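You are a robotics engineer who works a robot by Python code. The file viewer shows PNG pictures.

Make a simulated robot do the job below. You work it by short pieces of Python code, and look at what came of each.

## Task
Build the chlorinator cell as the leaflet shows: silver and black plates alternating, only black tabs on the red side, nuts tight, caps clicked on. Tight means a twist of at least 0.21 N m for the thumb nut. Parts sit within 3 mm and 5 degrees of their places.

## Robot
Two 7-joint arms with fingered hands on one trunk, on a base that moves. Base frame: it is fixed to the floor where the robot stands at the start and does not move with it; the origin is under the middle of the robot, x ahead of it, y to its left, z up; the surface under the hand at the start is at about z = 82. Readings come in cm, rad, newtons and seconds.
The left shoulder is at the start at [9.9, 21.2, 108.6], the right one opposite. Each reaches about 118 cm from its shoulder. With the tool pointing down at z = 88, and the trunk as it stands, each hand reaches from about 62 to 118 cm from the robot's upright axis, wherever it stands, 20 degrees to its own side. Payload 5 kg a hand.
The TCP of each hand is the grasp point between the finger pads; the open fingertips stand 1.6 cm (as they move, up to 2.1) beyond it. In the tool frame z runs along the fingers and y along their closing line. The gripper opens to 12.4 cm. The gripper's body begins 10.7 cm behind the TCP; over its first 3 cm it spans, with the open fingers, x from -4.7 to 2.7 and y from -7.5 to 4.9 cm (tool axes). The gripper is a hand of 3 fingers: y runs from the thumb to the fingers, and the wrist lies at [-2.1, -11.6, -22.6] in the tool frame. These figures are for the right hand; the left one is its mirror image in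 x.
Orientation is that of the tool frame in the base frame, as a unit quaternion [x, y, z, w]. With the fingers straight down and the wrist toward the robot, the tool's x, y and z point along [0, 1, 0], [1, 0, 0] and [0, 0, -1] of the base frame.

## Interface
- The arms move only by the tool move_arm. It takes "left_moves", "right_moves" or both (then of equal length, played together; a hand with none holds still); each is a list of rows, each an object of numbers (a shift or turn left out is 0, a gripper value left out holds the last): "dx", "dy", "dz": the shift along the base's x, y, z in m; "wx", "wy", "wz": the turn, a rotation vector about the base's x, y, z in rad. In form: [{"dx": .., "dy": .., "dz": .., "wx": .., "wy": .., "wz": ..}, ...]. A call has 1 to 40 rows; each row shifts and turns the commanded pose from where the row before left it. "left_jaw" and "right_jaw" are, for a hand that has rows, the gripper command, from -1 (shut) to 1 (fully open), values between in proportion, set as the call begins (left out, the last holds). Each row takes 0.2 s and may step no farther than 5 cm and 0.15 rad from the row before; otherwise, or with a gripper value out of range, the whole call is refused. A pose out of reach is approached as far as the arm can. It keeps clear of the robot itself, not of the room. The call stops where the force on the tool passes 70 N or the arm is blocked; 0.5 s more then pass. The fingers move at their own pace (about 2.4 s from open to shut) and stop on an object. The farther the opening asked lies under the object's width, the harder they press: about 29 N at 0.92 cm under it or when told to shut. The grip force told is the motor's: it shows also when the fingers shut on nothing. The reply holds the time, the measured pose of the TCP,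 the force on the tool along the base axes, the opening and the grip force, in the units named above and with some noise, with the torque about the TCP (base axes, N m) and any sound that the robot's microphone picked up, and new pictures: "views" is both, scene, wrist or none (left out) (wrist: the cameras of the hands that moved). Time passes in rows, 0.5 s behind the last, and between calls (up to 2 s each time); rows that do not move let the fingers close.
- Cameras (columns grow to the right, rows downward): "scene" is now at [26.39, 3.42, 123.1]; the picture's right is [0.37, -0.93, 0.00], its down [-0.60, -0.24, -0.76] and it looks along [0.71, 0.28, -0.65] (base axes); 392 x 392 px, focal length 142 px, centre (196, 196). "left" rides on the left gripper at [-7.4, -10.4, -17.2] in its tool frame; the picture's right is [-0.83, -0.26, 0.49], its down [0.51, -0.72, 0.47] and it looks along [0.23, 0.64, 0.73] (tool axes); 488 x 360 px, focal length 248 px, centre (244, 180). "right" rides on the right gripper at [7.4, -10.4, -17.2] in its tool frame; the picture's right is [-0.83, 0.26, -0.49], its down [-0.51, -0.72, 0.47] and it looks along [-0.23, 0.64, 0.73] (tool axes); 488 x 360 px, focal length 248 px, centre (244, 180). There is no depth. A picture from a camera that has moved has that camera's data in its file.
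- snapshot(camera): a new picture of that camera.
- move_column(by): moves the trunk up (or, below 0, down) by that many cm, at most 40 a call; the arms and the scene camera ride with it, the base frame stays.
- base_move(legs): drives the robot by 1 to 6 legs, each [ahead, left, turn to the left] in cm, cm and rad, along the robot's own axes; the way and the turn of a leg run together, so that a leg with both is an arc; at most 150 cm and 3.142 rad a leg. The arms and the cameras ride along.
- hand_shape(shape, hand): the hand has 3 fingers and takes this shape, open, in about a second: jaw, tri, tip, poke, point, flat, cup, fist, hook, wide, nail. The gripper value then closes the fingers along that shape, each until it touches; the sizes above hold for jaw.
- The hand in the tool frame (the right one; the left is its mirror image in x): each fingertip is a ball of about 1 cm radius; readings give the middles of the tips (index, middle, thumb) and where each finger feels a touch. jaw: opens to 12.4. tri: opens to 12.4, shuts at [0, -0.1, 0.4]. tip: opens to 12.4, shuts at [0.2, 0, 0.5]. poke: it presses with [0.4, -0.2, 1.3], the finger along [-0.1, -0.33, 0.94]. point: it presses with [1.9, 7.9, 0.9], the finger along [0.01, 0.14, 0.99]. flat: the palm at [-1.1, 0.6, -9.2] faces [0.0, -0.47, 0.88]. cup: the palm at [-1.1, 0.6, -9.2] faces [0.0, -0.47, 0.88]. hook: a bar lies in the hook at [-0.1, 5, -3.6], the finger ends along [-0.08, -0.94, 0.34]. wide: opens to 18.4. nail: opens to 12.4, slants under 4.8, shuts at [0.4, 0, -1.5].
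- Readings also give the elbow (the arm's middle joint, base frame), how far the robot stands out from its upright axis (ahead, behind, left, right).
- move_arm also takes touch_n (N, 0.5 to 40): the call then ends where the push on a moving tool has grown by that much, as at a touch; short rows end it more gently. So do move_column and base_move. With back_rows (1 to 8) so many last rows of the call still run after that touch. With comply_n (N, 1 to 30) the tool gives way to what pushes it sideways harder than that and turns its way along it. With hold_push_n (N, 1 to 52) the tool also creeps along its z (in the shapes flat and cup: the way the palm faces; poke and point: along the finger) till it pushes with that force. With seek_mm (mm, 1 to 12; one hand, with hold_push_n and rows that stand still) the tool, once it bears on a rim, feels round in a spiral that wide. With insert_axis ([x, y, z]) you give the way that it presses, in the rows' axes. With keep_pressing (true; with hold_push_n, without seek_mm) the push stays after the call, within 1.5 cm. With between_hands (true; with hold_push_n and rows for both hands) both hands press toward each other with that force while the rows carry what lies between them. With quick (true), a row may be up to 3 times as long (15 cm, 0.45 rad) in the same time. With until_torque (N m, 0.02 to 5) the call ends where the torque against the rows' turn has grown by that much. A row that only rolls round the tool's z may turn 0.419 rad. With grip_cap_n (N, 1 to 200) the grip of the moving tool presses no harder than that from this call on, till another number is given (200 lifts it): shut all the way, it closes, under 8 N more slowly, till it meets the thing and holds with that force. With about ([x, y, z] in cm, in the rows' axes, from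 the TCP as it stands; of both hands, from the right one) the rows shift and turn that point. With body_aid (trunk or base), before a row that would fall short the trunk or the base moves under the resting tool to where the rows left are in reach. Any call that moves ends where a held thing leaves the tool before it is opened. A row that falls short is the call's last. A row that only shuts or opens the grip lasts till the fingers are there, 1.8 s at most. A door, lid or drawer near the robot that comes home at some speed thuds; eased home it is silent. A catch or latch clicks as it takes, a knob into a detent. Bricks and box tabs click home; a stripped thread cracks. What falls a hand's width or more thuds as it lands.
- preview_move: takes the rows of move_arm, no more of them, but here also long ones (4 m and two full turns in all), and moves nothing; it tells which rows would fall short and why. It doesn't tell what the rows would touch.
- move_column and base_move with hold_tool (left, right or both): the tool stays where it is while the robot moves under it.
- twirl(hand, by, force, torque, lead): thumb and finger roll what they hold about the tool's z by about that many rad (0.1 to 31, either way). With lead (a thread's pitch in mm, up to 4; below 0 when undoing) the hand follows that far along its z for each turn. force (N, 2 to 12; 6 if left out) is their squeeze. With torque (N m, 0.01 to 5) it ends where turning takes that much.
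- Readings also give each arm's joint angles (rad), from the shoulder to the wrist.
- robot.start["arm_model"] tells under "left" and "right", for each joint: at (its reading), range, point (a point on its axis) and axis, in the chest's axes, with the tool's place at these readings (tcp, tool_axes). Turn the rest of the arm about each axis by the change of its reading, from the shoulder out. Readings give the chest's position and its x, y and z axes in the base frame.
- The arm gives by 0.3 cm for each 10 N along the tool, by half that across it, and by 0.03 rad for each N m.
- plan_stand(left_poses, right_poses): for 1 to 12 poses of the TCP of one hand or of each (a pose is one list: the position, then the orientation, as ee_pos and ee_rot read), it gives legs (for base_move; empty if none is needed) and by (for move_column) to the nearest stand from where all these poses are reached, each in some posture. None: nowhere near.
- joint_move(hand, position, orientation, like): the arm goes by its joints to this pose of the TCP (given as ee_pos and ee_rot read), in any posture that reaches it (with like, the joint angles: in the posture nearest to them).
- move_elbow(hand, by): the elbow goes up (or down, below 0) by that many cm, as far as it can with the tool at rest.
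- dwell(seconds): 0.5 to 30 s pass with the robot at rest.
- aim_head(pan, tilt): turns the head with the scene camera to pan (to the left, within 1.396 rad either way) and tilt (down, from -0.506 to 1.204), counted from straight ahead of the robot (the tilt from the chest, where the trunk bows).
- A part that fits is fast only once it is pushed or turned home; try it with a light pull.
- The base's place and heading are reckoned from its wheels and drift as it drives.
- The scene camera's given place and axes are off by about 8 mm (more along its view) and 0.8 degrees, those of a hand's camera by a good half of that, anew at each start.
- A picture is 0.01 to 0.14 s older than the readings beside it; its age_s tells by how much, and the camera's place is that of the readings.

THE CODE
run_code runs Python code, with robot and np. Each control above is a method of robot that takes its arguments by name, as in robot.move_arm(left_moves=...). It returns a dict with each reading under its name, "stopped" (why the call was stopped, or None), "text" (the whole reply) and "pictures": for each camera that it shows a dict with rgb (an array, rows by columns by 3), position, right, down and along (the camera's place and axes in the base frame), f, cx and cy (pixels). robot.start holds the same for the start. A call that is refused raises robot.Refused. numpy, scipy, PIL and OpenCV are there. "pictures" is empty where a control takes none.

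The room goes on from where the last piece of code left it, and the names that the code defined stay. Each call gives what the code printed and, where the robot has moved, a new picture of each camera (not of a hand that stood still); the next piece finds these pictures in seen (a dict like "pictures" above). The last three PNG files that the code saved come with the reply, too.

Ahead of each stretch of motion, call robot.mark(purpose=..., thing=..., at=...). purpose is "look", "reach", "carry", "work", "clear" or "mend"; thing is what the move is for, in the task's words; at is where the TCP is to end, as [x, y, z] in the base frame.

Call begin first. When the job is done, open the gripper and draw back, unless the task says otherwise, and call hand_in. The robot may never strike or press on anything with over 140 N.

Request:
begin()

```text
The code runs in /workdir/runs/start0.
t: 0.0
left_ee_pos: [55.57, 61.49, 109.66]
left_ee_rot: [0.707, 0.707, 0.0, 0.0]
left_contact_force: [-0.4, -0.2, -0.4]
left_torque: [0.01, 0.01, -0.02]
left_opening: 12.36
left_finger_force: 0.0
left_shape: jaw
left_fingertips: [[-0.88, 7.17, 0.36], [1.54, 7.06, 0.46], [0.04, -7.18, 0.16]]
left_joint angles: [0.686, 1.356, 0.707, 1.901, 1.435, -1.726, 0.188]
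left_elbow: [13.45, 68.32, 100.88]
right_ee_pos: [82.47, -4.38, 112.66]
right_ee_rot: [0.707, 0.707, 0.0, 0.0]
right_contact_force: [0.2, 0.1, 0.5]
right_torque: [0.03, 0.0, 0.01]
right_opening: 12.36
right_finger_force: 0.1
right_shape: jaw
right_fingertips: [[0.98, 7.14, 0.35], [-1.54, 7.25, 0.5], [-0.08, -7.23, 0.15]]
right_joint angles: [2.032, 0.309, -0.702, 1.637, 0.742, -2.011, 0.775]
right_elbow: [56.2, -33.64, 103.53]
trunk travel left (down, up): [-27.5, 28.8]
robot x, y, heading: [0.03, 0.29, -0.0]
stands out: [92.1, 29.7, 75.9, 42.6]
chest position: [8.33, 0.0, 109.84]
chest axes: [[0.8074, 0.0, -0.59], [0.0, 1.0, 0.0], [0.59, 0.0, 0.8074]]
head pan, tilt: [0.379, 0.709]
at 0 s; pictures: scene, right, left
```

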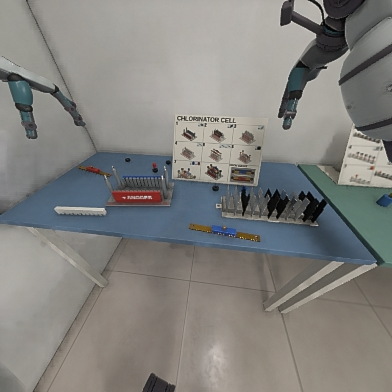

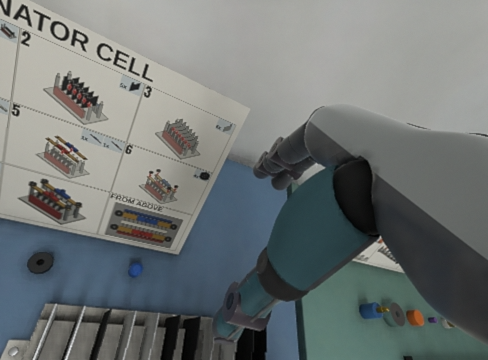

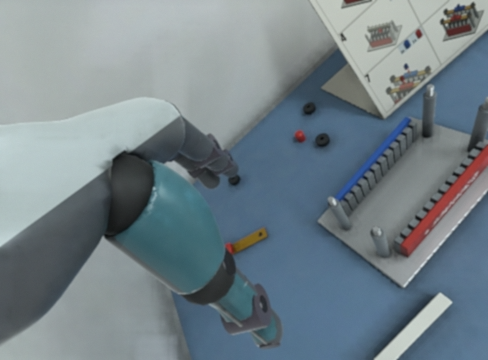

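```python
from PIL import Image
import cv2, json
S=robot.start
print(S.keys())
for k,v in S['pictures'].items():
    print(k,{kk:(vv if kk!='rgb' else vv.shape) for kk,vv in v.items()})
print(json.dumps(S['arm_model'],default=str)[:3000])
def save(img,name,box=None,s=3):
    if isinstance(img,dict): img=img['rgb']
    img=np.asarray(img)
    if box is not None:
        x0,y0,x1,y1=box; img=img[y0:y1,x0:x1]
    im=cv2.resize(img,None,fx=s,fy=s,interpolation=cv2.INTER_CUBIC)
    Image.fromarray(im.astype(np.uint8)).save(name)
save(S['pictures']['scene'],'s.png',(40,100,340,260),5)
save(S['pictures']['right'],'r.png',(0,0,270,290),5)
save(S['pictures']['left'],'l.png',(200,0,488,360),4)
```

```text
dict_keys(['stopped', 'text', 't', 'left_ee_pos', 'left_ee_rot', 'left_contact_force', 'left_torque', 'left_opening', 'left_finger_force', 'left_shape', 'left_fingertips', 'left_joint angles', 'left_elbow', 'right_ee_pos', 'right_ee_rot', 'right_contact_force', 'right_torque', 'right_opening', 'right_finger_force', 'right_shape', 'right_fingertips', 'right_joint angles', 'right_elbow', 'trunk travel left (down, up)', 'robot x, y, heading', 'stands out', 'chest position', 'chest axes', 'head pan, tilt', 'pictures', 'arm_model'])
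scene {'position': array([ 26.39,   3.42, 123.1 ]), 'right': array([ 0.369 , -0.9294,  0.    ]), 'down': array([-0.6044, -0.2399, -0.7597]), 'along': array([ 0.7061,  0.2803, -0.6502]), 'f': 142.2, 'cx': 196.0, 'cy': 196.0, 'age_s': 0.041, 'rgb': (392, 392, 3)}
right {'position': array([ 72.12,   3.  , 129.89]), 'right': array([ 0.2635, -0.8297,  0.4921]), 'down': array([-0.7219, -0.508 , -0.47  ]), 'along': array([ 0.6399, -0.2315, -0.7327]), 'f': 248.5, 'cx': 244.0, 'cy': 180.0, 'age_s': 0.039, 'rgb': (360, 488, 3)}
left {'position': array([ 45.19,  54.11, 127.01]), 'right': array([-0.2617, -0.8298, -0.4929]), 'down': array([-0.7215,  0.5074, -0.4712]), 'along': array([ 0.6411,  0.2323, -0.7315]), 'f': 248.5, 'cx': 244.0, 'cy': 180.0, 'age_s': 0.028, 'rgb': (360, 488, 3)}
{"left": {"at": [0.68591, 1.35664, 0.70738, 1.89997, 1.43536, -1.72683, 0.1885], "range": [[-1.15192, 2.96706], [-0.40143, 2.56563], [-2.56563, 2.56563], [0.03491, 2.51327], [-2.86234, 2.86234], [-2.00713, 2.00713], [-3.00197, 3.00197]], "point": [[2.0, 12.79, 0.0], [2.0, 21.17, 0.0], [3.93, 35.2, -2.36], [9.11, 68.42, -4.38], [11.65, 69.28, 9.95], [15.63, 63.72, 39.19], [20.89, 63.72, 37.6]], "axis": [[0.0, -1.0, 0.0], [0.7738, 0.0, 0.6334], [-0.1347, -0.9771, 0.1645], [0.9733, -0.1616, -0.1631], [-0.1324, 0.1851, -0.9738], [-0.0543, -0.9823, -0.1793], [-0.9571, 0.0, 0.2898]], "slides": [false, false, false, false, false, false, false], "tcp": [38.28, 61.59, 27.82], "tool_axes": [[0.0, 1.0, 0.0001], [0.8074, -0.0001, 0.59], [0.59, 0.0, -0.8074]]}, "right": {"at": [2.03226, 0.30962, -0.70145, 1.63625, 0.74246, -2.0101, 0.7751], "range": [[-1.15192, 2.96706], [-0.40143, 2.56563], [-2.56563, 2.56563], [0.03491, 2.51327], [-2.86234, 2.86234], [-2.00713, 2.00713], [-3.00197, 3.00197]], "point": [[2.0, -12.8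, 0.0], [2.0, -21.17, 0.0], [14.24, -25.55, 6.09], [42.21, -33.54, 23.06], [42.13, -25.54, 35.24], [35.54, -6.52, 57.53], [40.8, -6.53, 55.93]], "axis": [[0.0, -1.0, 0.0], [0.4452, 0.0, -0.8954], [0.8528, -0.3047, 0.424], [-0.4957, -0.7275, 0.4743], [-0.2194, 0.6333, 0.7421], [0.2028, -0.7145, 0.6696], [0.957, -0.0001, -0.2899]], "slides": [false, false, false, false, false, false, false], "tcp": [58.19, -4.39, 46.15], "tool_axes": [[0.0001, 1.0, 0.0001], [0.8075, -0.0001, 0.5898], [0.5898, 0.0, -0.8075]]}}
at 0 s; pictures: s.png, r.png, l.png
```

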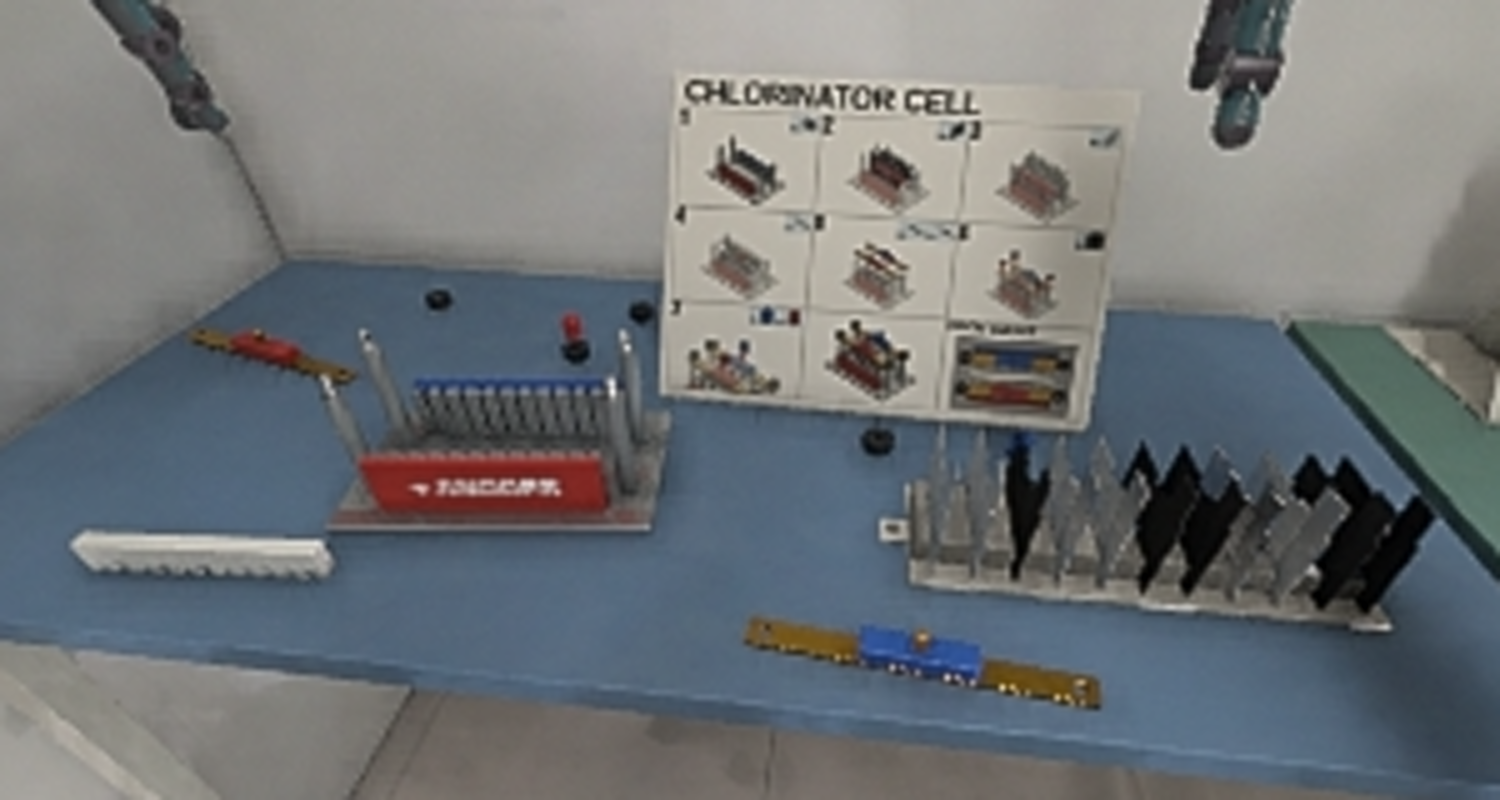

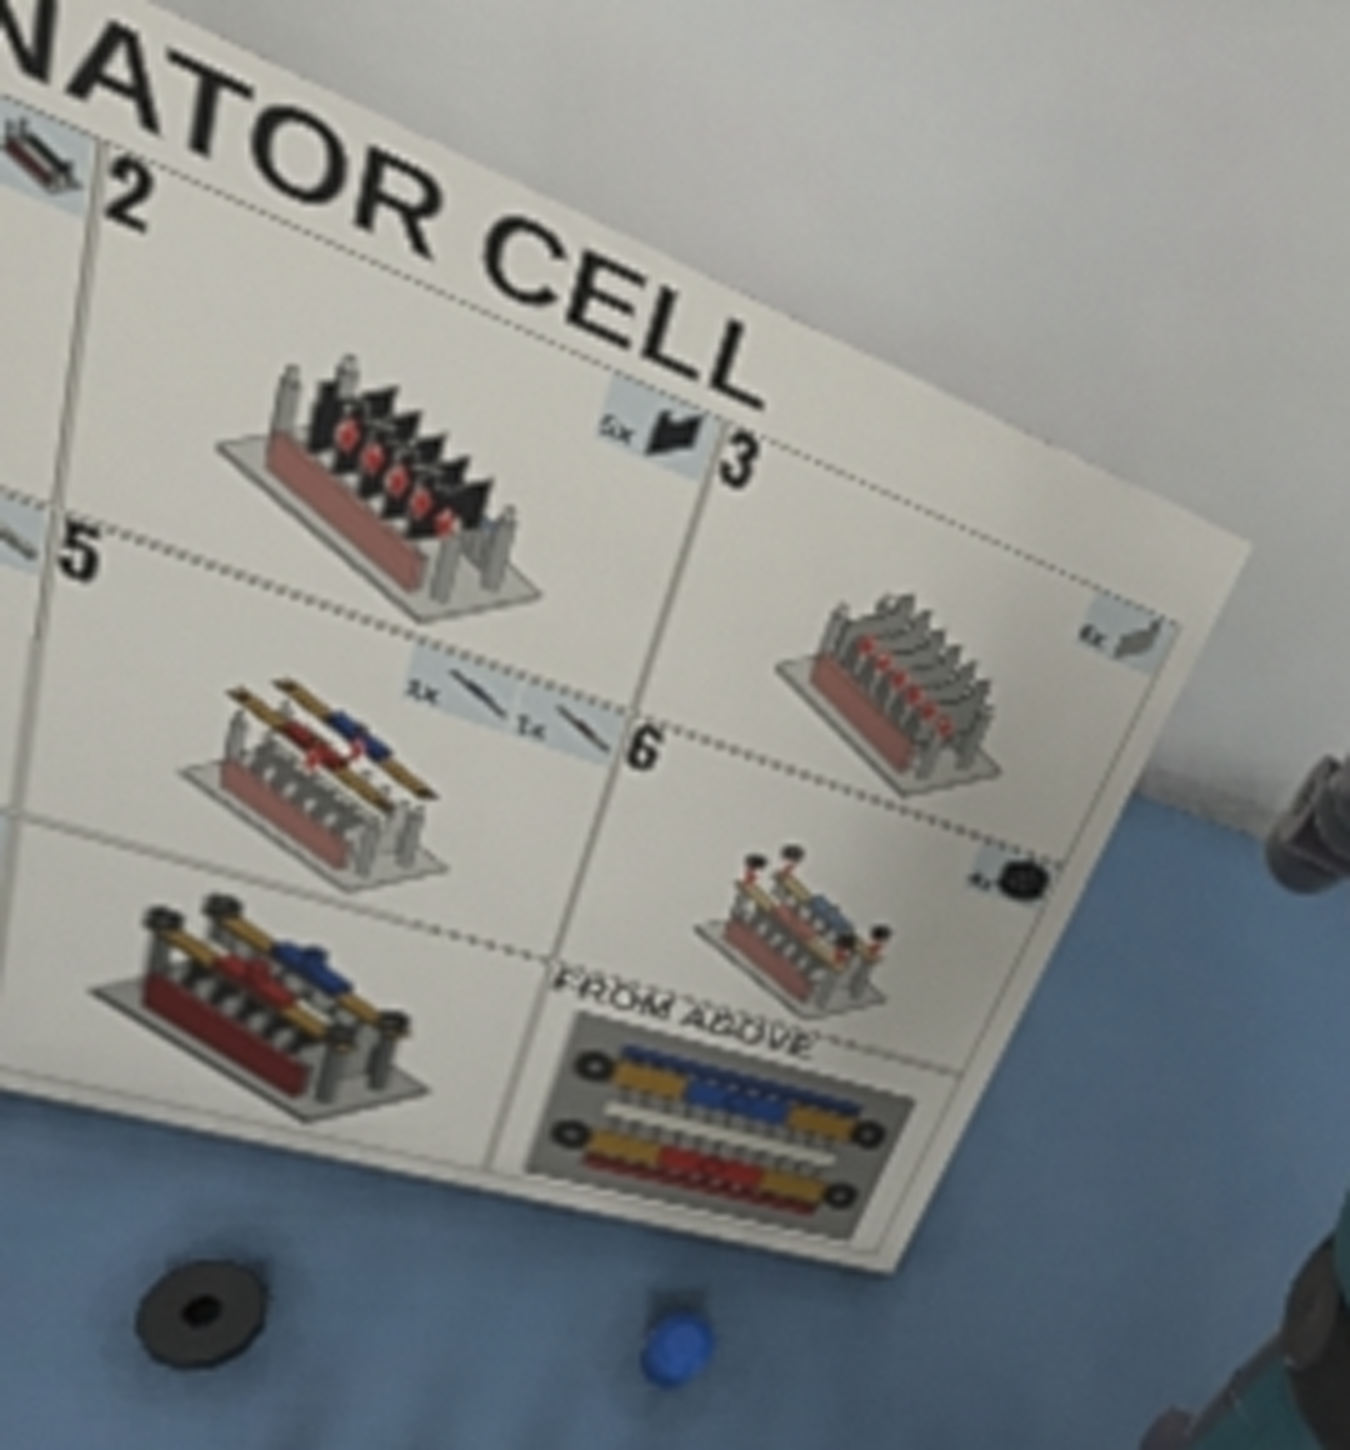

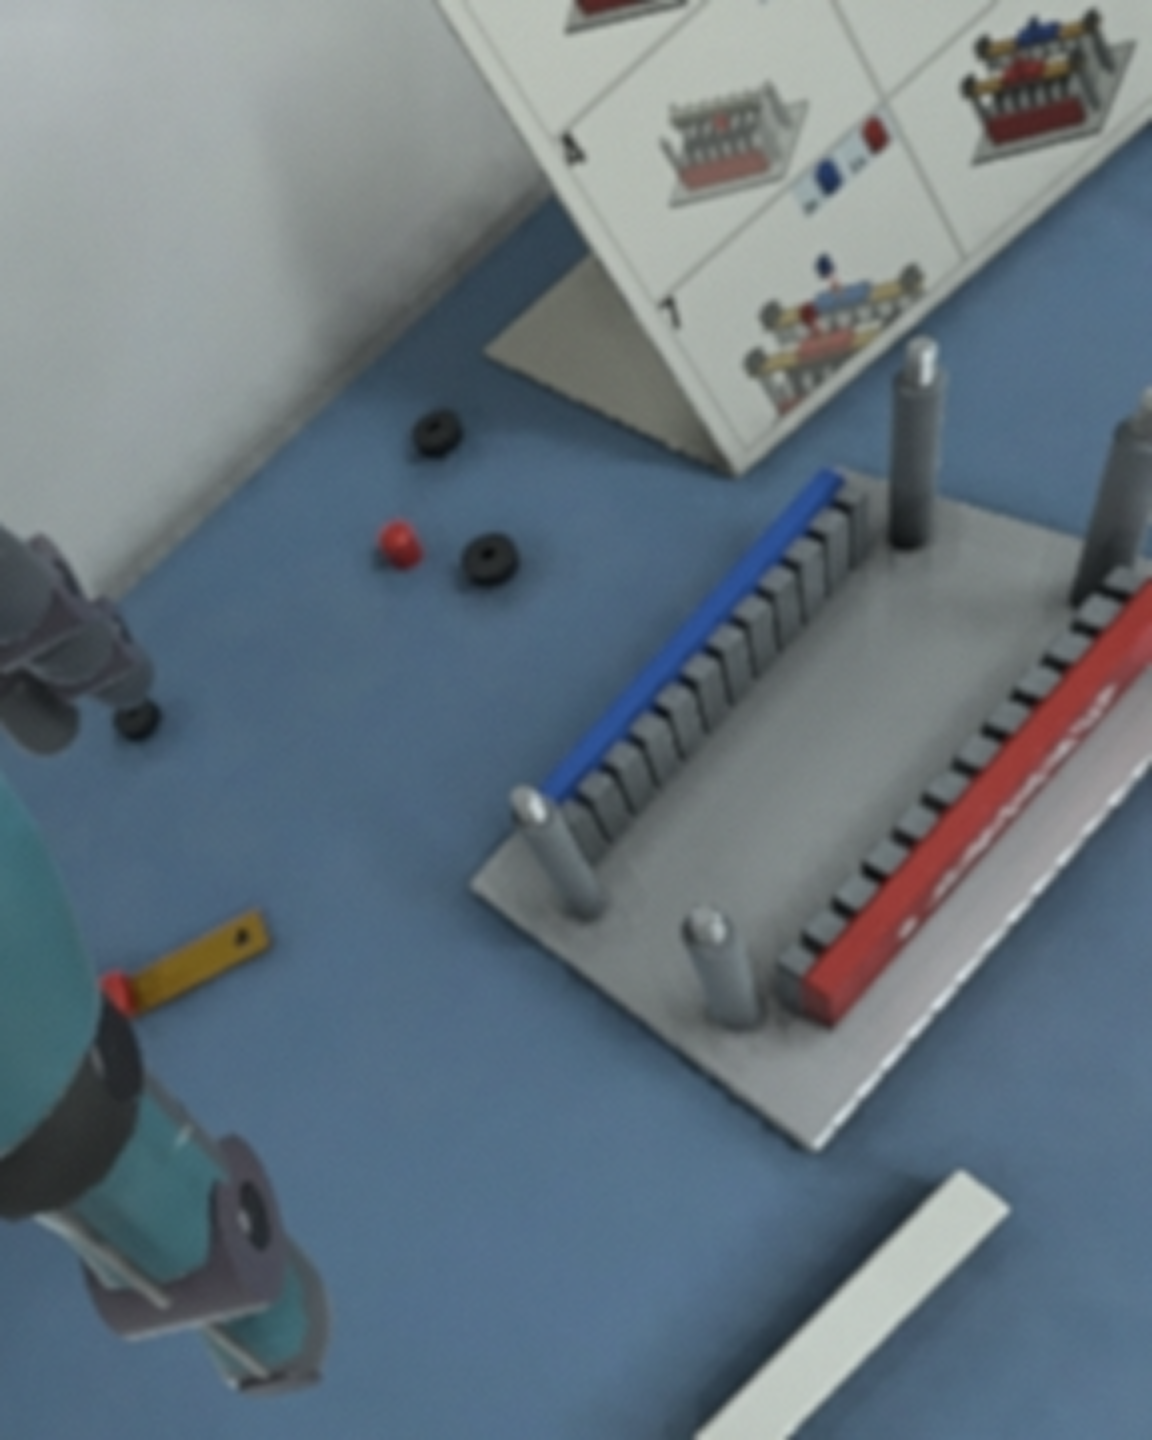

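```python
from scipy.spatial.transform import Rotation as Rot
def snap(cam,n=4):
    ps=[robot.snapshot(camera=cam)['pictures'][cam] for _ in range(n)]
    p=dict(ps[-1]); p['rgb']=np.mean([q['rgb'].astype(float) for q in ps],0)
    for k in ['position','right','down','along']: p[k]=np.mean([q[k] for q in ps],0)
    return p
def ray(p,u,v):
    d=p['along']+p['right']*(u-p['cx'])/p['f']+p['down']*(v-p['cy'])/p['f']; return d/np.linalg.norm(d)
def onz(p,u,v,z):
    d=ray(p,u,v); return p['position']+d*(z-p['position'][2])/d[2]
def proj(p,X):
    d=np.asarray(X,float)-p['position']; a=d@p['along']
    return np.stack([p['cx']+p['f']*(d@p['right'])/a,p['cy']+p['f']*(d@p['down'])/a],-1)
def tri(obs):
    A=np.zeros((3,3));b=np.zeros(3)
    for p,u,v in obs:
        d=ray(p,u,v);M=np.eye(3)-np.outer(d,d);A+=M;b+=M@p['position']
    X=np.linalg.solve(A,b)
    return X,[np.round(proj(p,X)-[u,v],1) for p,u,v in obs]
def show(p,name,box=None,s=4,gamma=1.0,grid=True,pts=None,step=None):
    img=np.asarray(p['rgb'] if isinstance(p,dict) else p,float)
    if box is None: box=(0,0,img.shape[1],img.shape[0])
    x0,y0,x1,y1=[int(b) for b in box]; x0=max(x0,0);y0=max(y0,0)
    c=img[y0:y1,x0:x1]
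    c=255*(np.clip(c,0,255)/255)**gamma
    im=np.clip(cv2.resize(c.astype(np.float32),None,fx=s,fy=s,interpolation=cv2.INTER_CUBIC),0,255).astype(np.uint8).copy()
    if grid:
        st=step or (10 if s>=5 else 20)
        for x in range((x0//st+1)*st,x1,st):
            X=int((x-x0+0.5)*s); cv2.line(im,(X,0),(X,8),(255,255,0),1); cv2.putText(im,str(x),(X-12,20),0,0.4,(255,255,0),1)
        for y in range((y0//st+1)*st,y1,st):
            Y=int((y-y0+0.5)*s); cv2.line(im,(0,Y),(8,Y),(255,255,0),1); cv2.putText(im,str(y),(10,Y+4),0,0.4,(255,255,0),1)
    if pts is not None:
        for q in np.reshape(pts,(-1,2)):
            cv2.circle(im,(int((q[0]-x0+0.5)*s),int((q[1]-y0+0.5)*s)),2,(0,255,0),-1)
    Image.fromarray(im).save(name)
def ortho(p,z,xr,yr,name=None,res=0.05,gamma=1.0):
    # top view, up = +x, left = +y
    xs=np.arange(xr[1],xr[0],-res); ys=np.arange(yr[1],yr[0],-res)
    Xg,Yg=np.meshgrid(xs,ys,indexing='ij')
    uv=proj(p,np.stack([Xg,Yg,np.full_like(Xg,z)],-1)).astype(np.float32)
    im=cv2.remap(np.asarray(p['rgb'],np.float32),uv[...,0],uv[...,1],cv2.INTER_CUBIC)
    im=(255*(np.clip(im,0,255)/255)**gamma).astype(np.uint8).copy()
    st=5 if (xr[1]-xr[0])>20 else 1
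    for x in range(int(np.ceil(xr[0]/st))*st,int(xr[1])+1,st):
        Y=int((xr[1]-x)/res); cv2.line(im,(0,Y),(10,Y),(255,255,0),1); cv2.putText(im,str(x),(12,Y+4),0,0.45,(255,255,0),1)
    for y in range(int(np.ceil(yr[0]/st))*st,int(yr[1])+1,st):
        X=int((yr[1]-y)/res); cv2.line(im,(X,0),(X,10),(255,255,0),1); cv2.putText(im,str(y),(X-8,24),0,0.45,(255,255,0),1)
    if name: Image.fromarray(im).save(name)
    return im
s0=snap('scene',8); r0=snap('right',6); l0=snap('left',6)
ortho(s0,82,(40,115),(-25,85),'o.png',res=0.08)
show(s0,'a.png',(205,170,335,250),11,0.7)
show(s0,'b.png',(45,145,185,225),10,0.8)
```

```text
at 0 s; pictures: o.png, a.png, b.png
```

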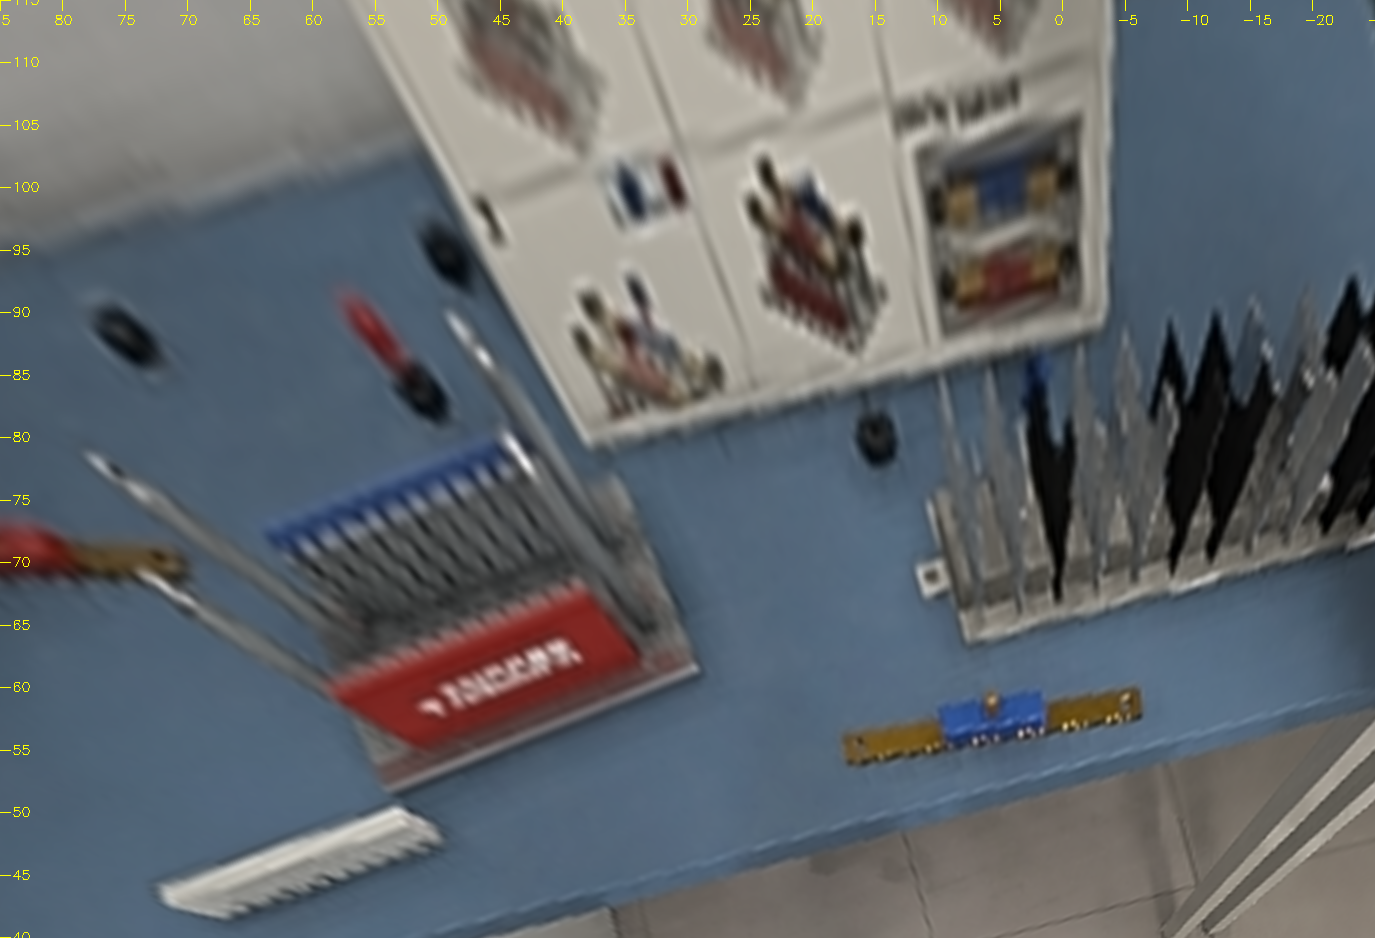

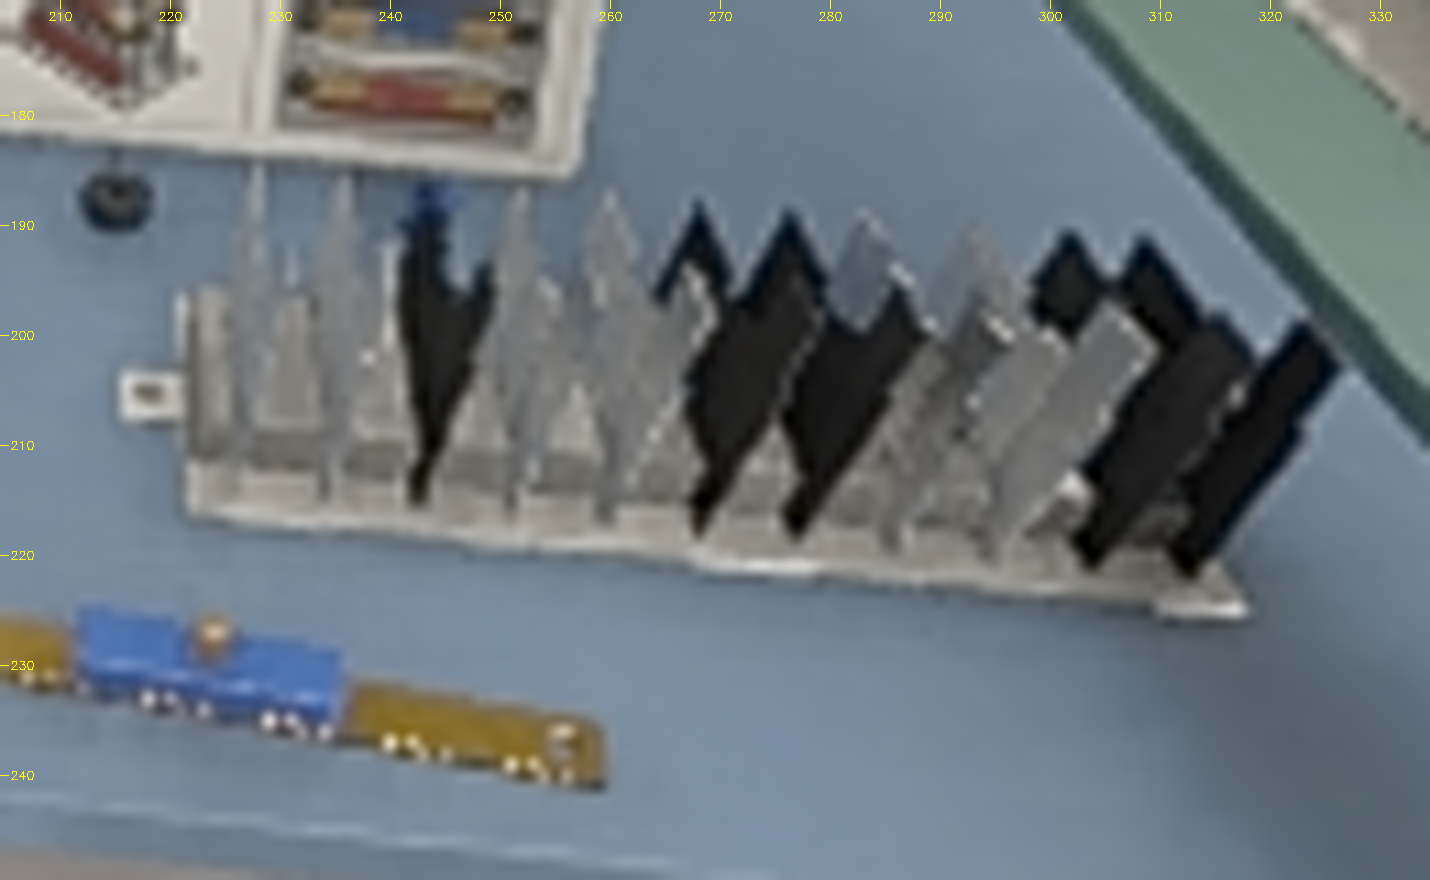

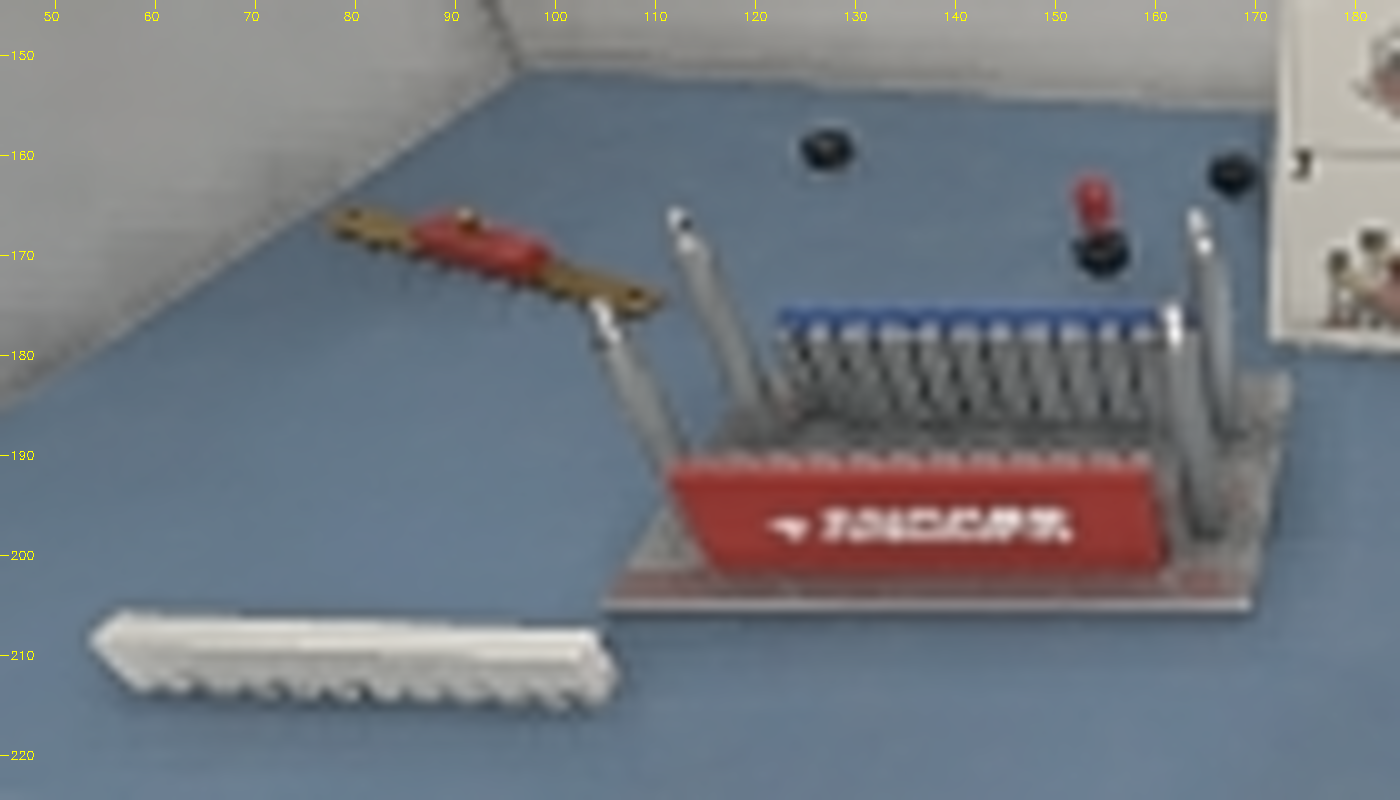

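```python
show(r0,'a.png',(20,50,160,140),10,0.8)
show(r0,'b.png',(0,280,260,360),6,0.7)
show(r0,'c.png',(10,160,200,260),8,0.8)
```

```text
at 0 s; pictures: a.png, b.png, c.png
```

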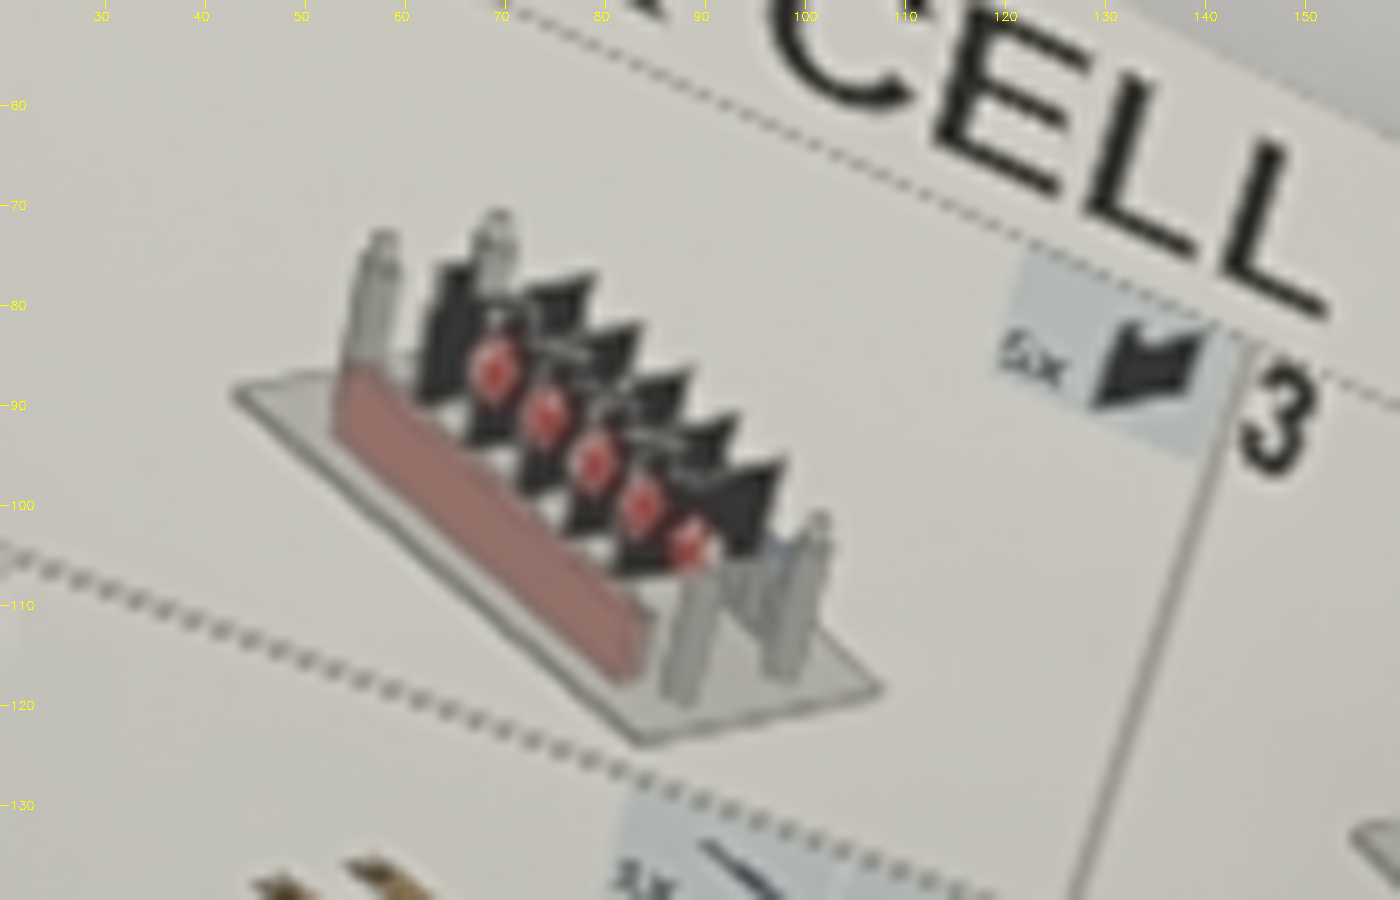

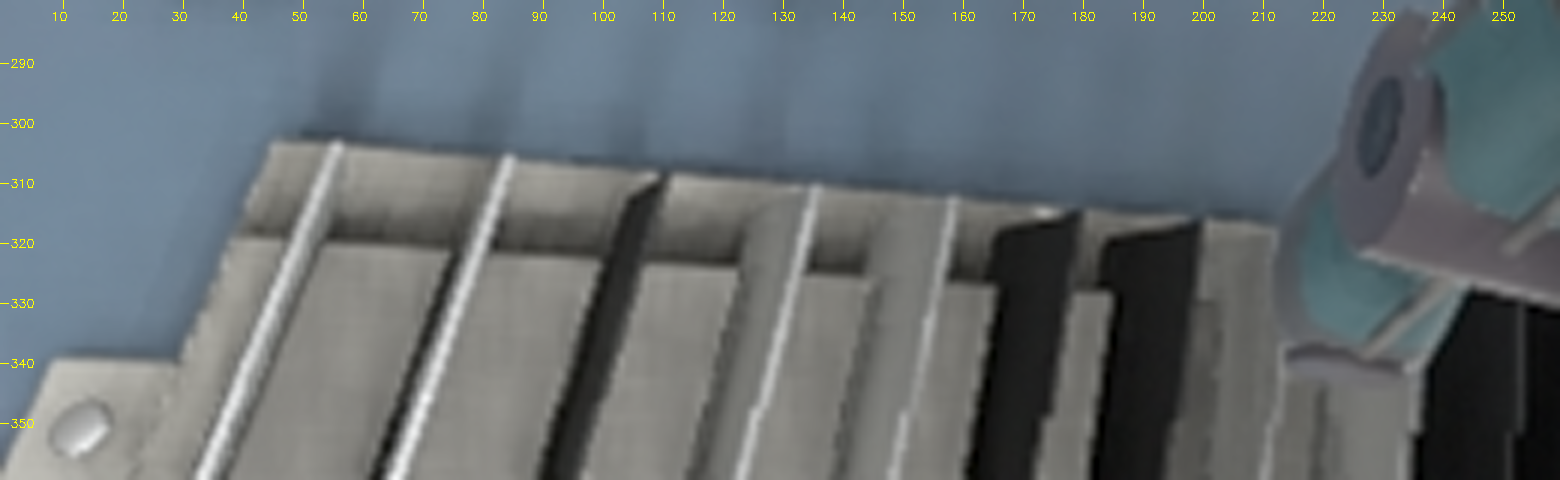

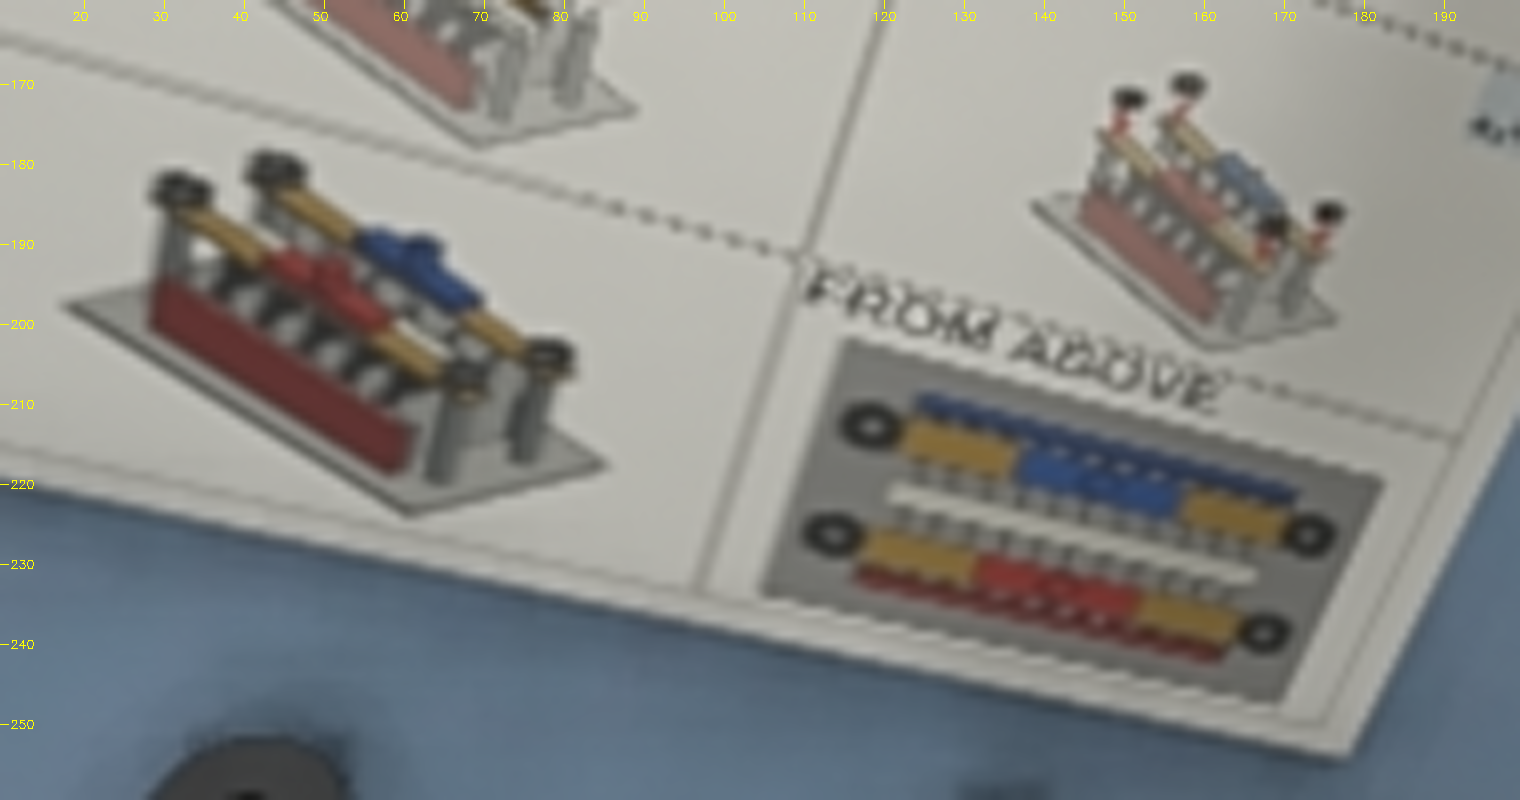

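```python
np.set_printoptions(precision=2,suppress=True,linewidth=150)
for a,b in [((228,184.5),(56,303)),((236,185),(84.5,305)),((252,186.2),(135.5,310)),((260,186.8),(158.5,312)),((268,187.5),(180,314)),((276.3,188),(200,316))]:
    print(tri([(s0,*a),(r0,*b)]))
print('nut',tri([(s0,215,187),(r0,40.3,262)]))
print('screw',tri([(s0,218,205.3),(r0,13,351)]))
print('posts')
for a,b in [((112,165.5),(332,200)),((104.5,175),(376.5,230)),((164,165.8),(430.5,86))]:
    print(tri([(s0,*a),(l0,*b)]))
print('base corners')
for a,b in [((104.5,205),(403.5,287))]:
    print(tri([(s0,*a),(l0,*b)]))
print('nuts')
for a,b in [((127,158.7),(234.3,179)),((154.6,169.3),(322.5,138.5)),((167.5,161.3),(309,107))]:
    print(tri([(s0,*a),(l0,*b)]))
show(l0,'a.png',(300,70,488,300),6,0.9)
show(r0,'b.png',(130,90,250,180),10,1.2)
```

```text
(array([74.64,  8.02, 89.15]), [array([1.5, 0.4]), array([-5.2, -1.8])])
(array([75.52,  5.  , 89.17]), [array([1.4, 0.3]), array([-4.4, -1.6])])
(array([77.13, -1.05, 89.19]), [array([1.5, 0.2]), array([-3.8, -1.5])])
(array([77.97, -4.06, 89.18]), [array([1.5, 0.1]), array([-3.7, -1.4])])
(array([78.8 , -7.08, 89.12]), [array([1.7, 0. ]), array([-3.7, -1.5])])
(array([ 79.59, -10.09,  89.2 ]), [array([ 1.7, -0. ]), array([-3.5, -1.4])])
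nut (array([78.81, 13.96, 83.2 ]), [array([1.6, 0.6]), array([-5.8, -2.2])])
screw (array([68.86,  9.77, 81.96]), [array([1.7, 0.6]), array([-6.4, -1.7])])
posts
(array([61.53, 53.44, 95.44]), [array([ 0.1, -0.1]), array([0.1, 0.4])])
(array([55.53, 50.98, 95.11]), [array([ 0.2, -0.2]), array([0.2, 0.8])])
(array([69.55, 34.28, 95.29]), [array([ 0.3, -0.5]), array([0.3, 1.8])])
base corners
(array([50.54, 51.39, 84.26]), [array([ 0.5, -0.3]), array([0.4, 1.7])])
nuts
(array([83.33, 69.41, 85.62]), [array([-0.,  0.]), array([-0. , -0.1])])
(array([80.19, 48.24, 85.01]), [array([ 0.2, -0.4]), array([0.2, 1. ])])
(array([90.44, 46.43, 85.12]), [array([ 0.2, -0.3]), array([0.2, 0.8])])
at 0 s; pictures: a.png, b.png
```

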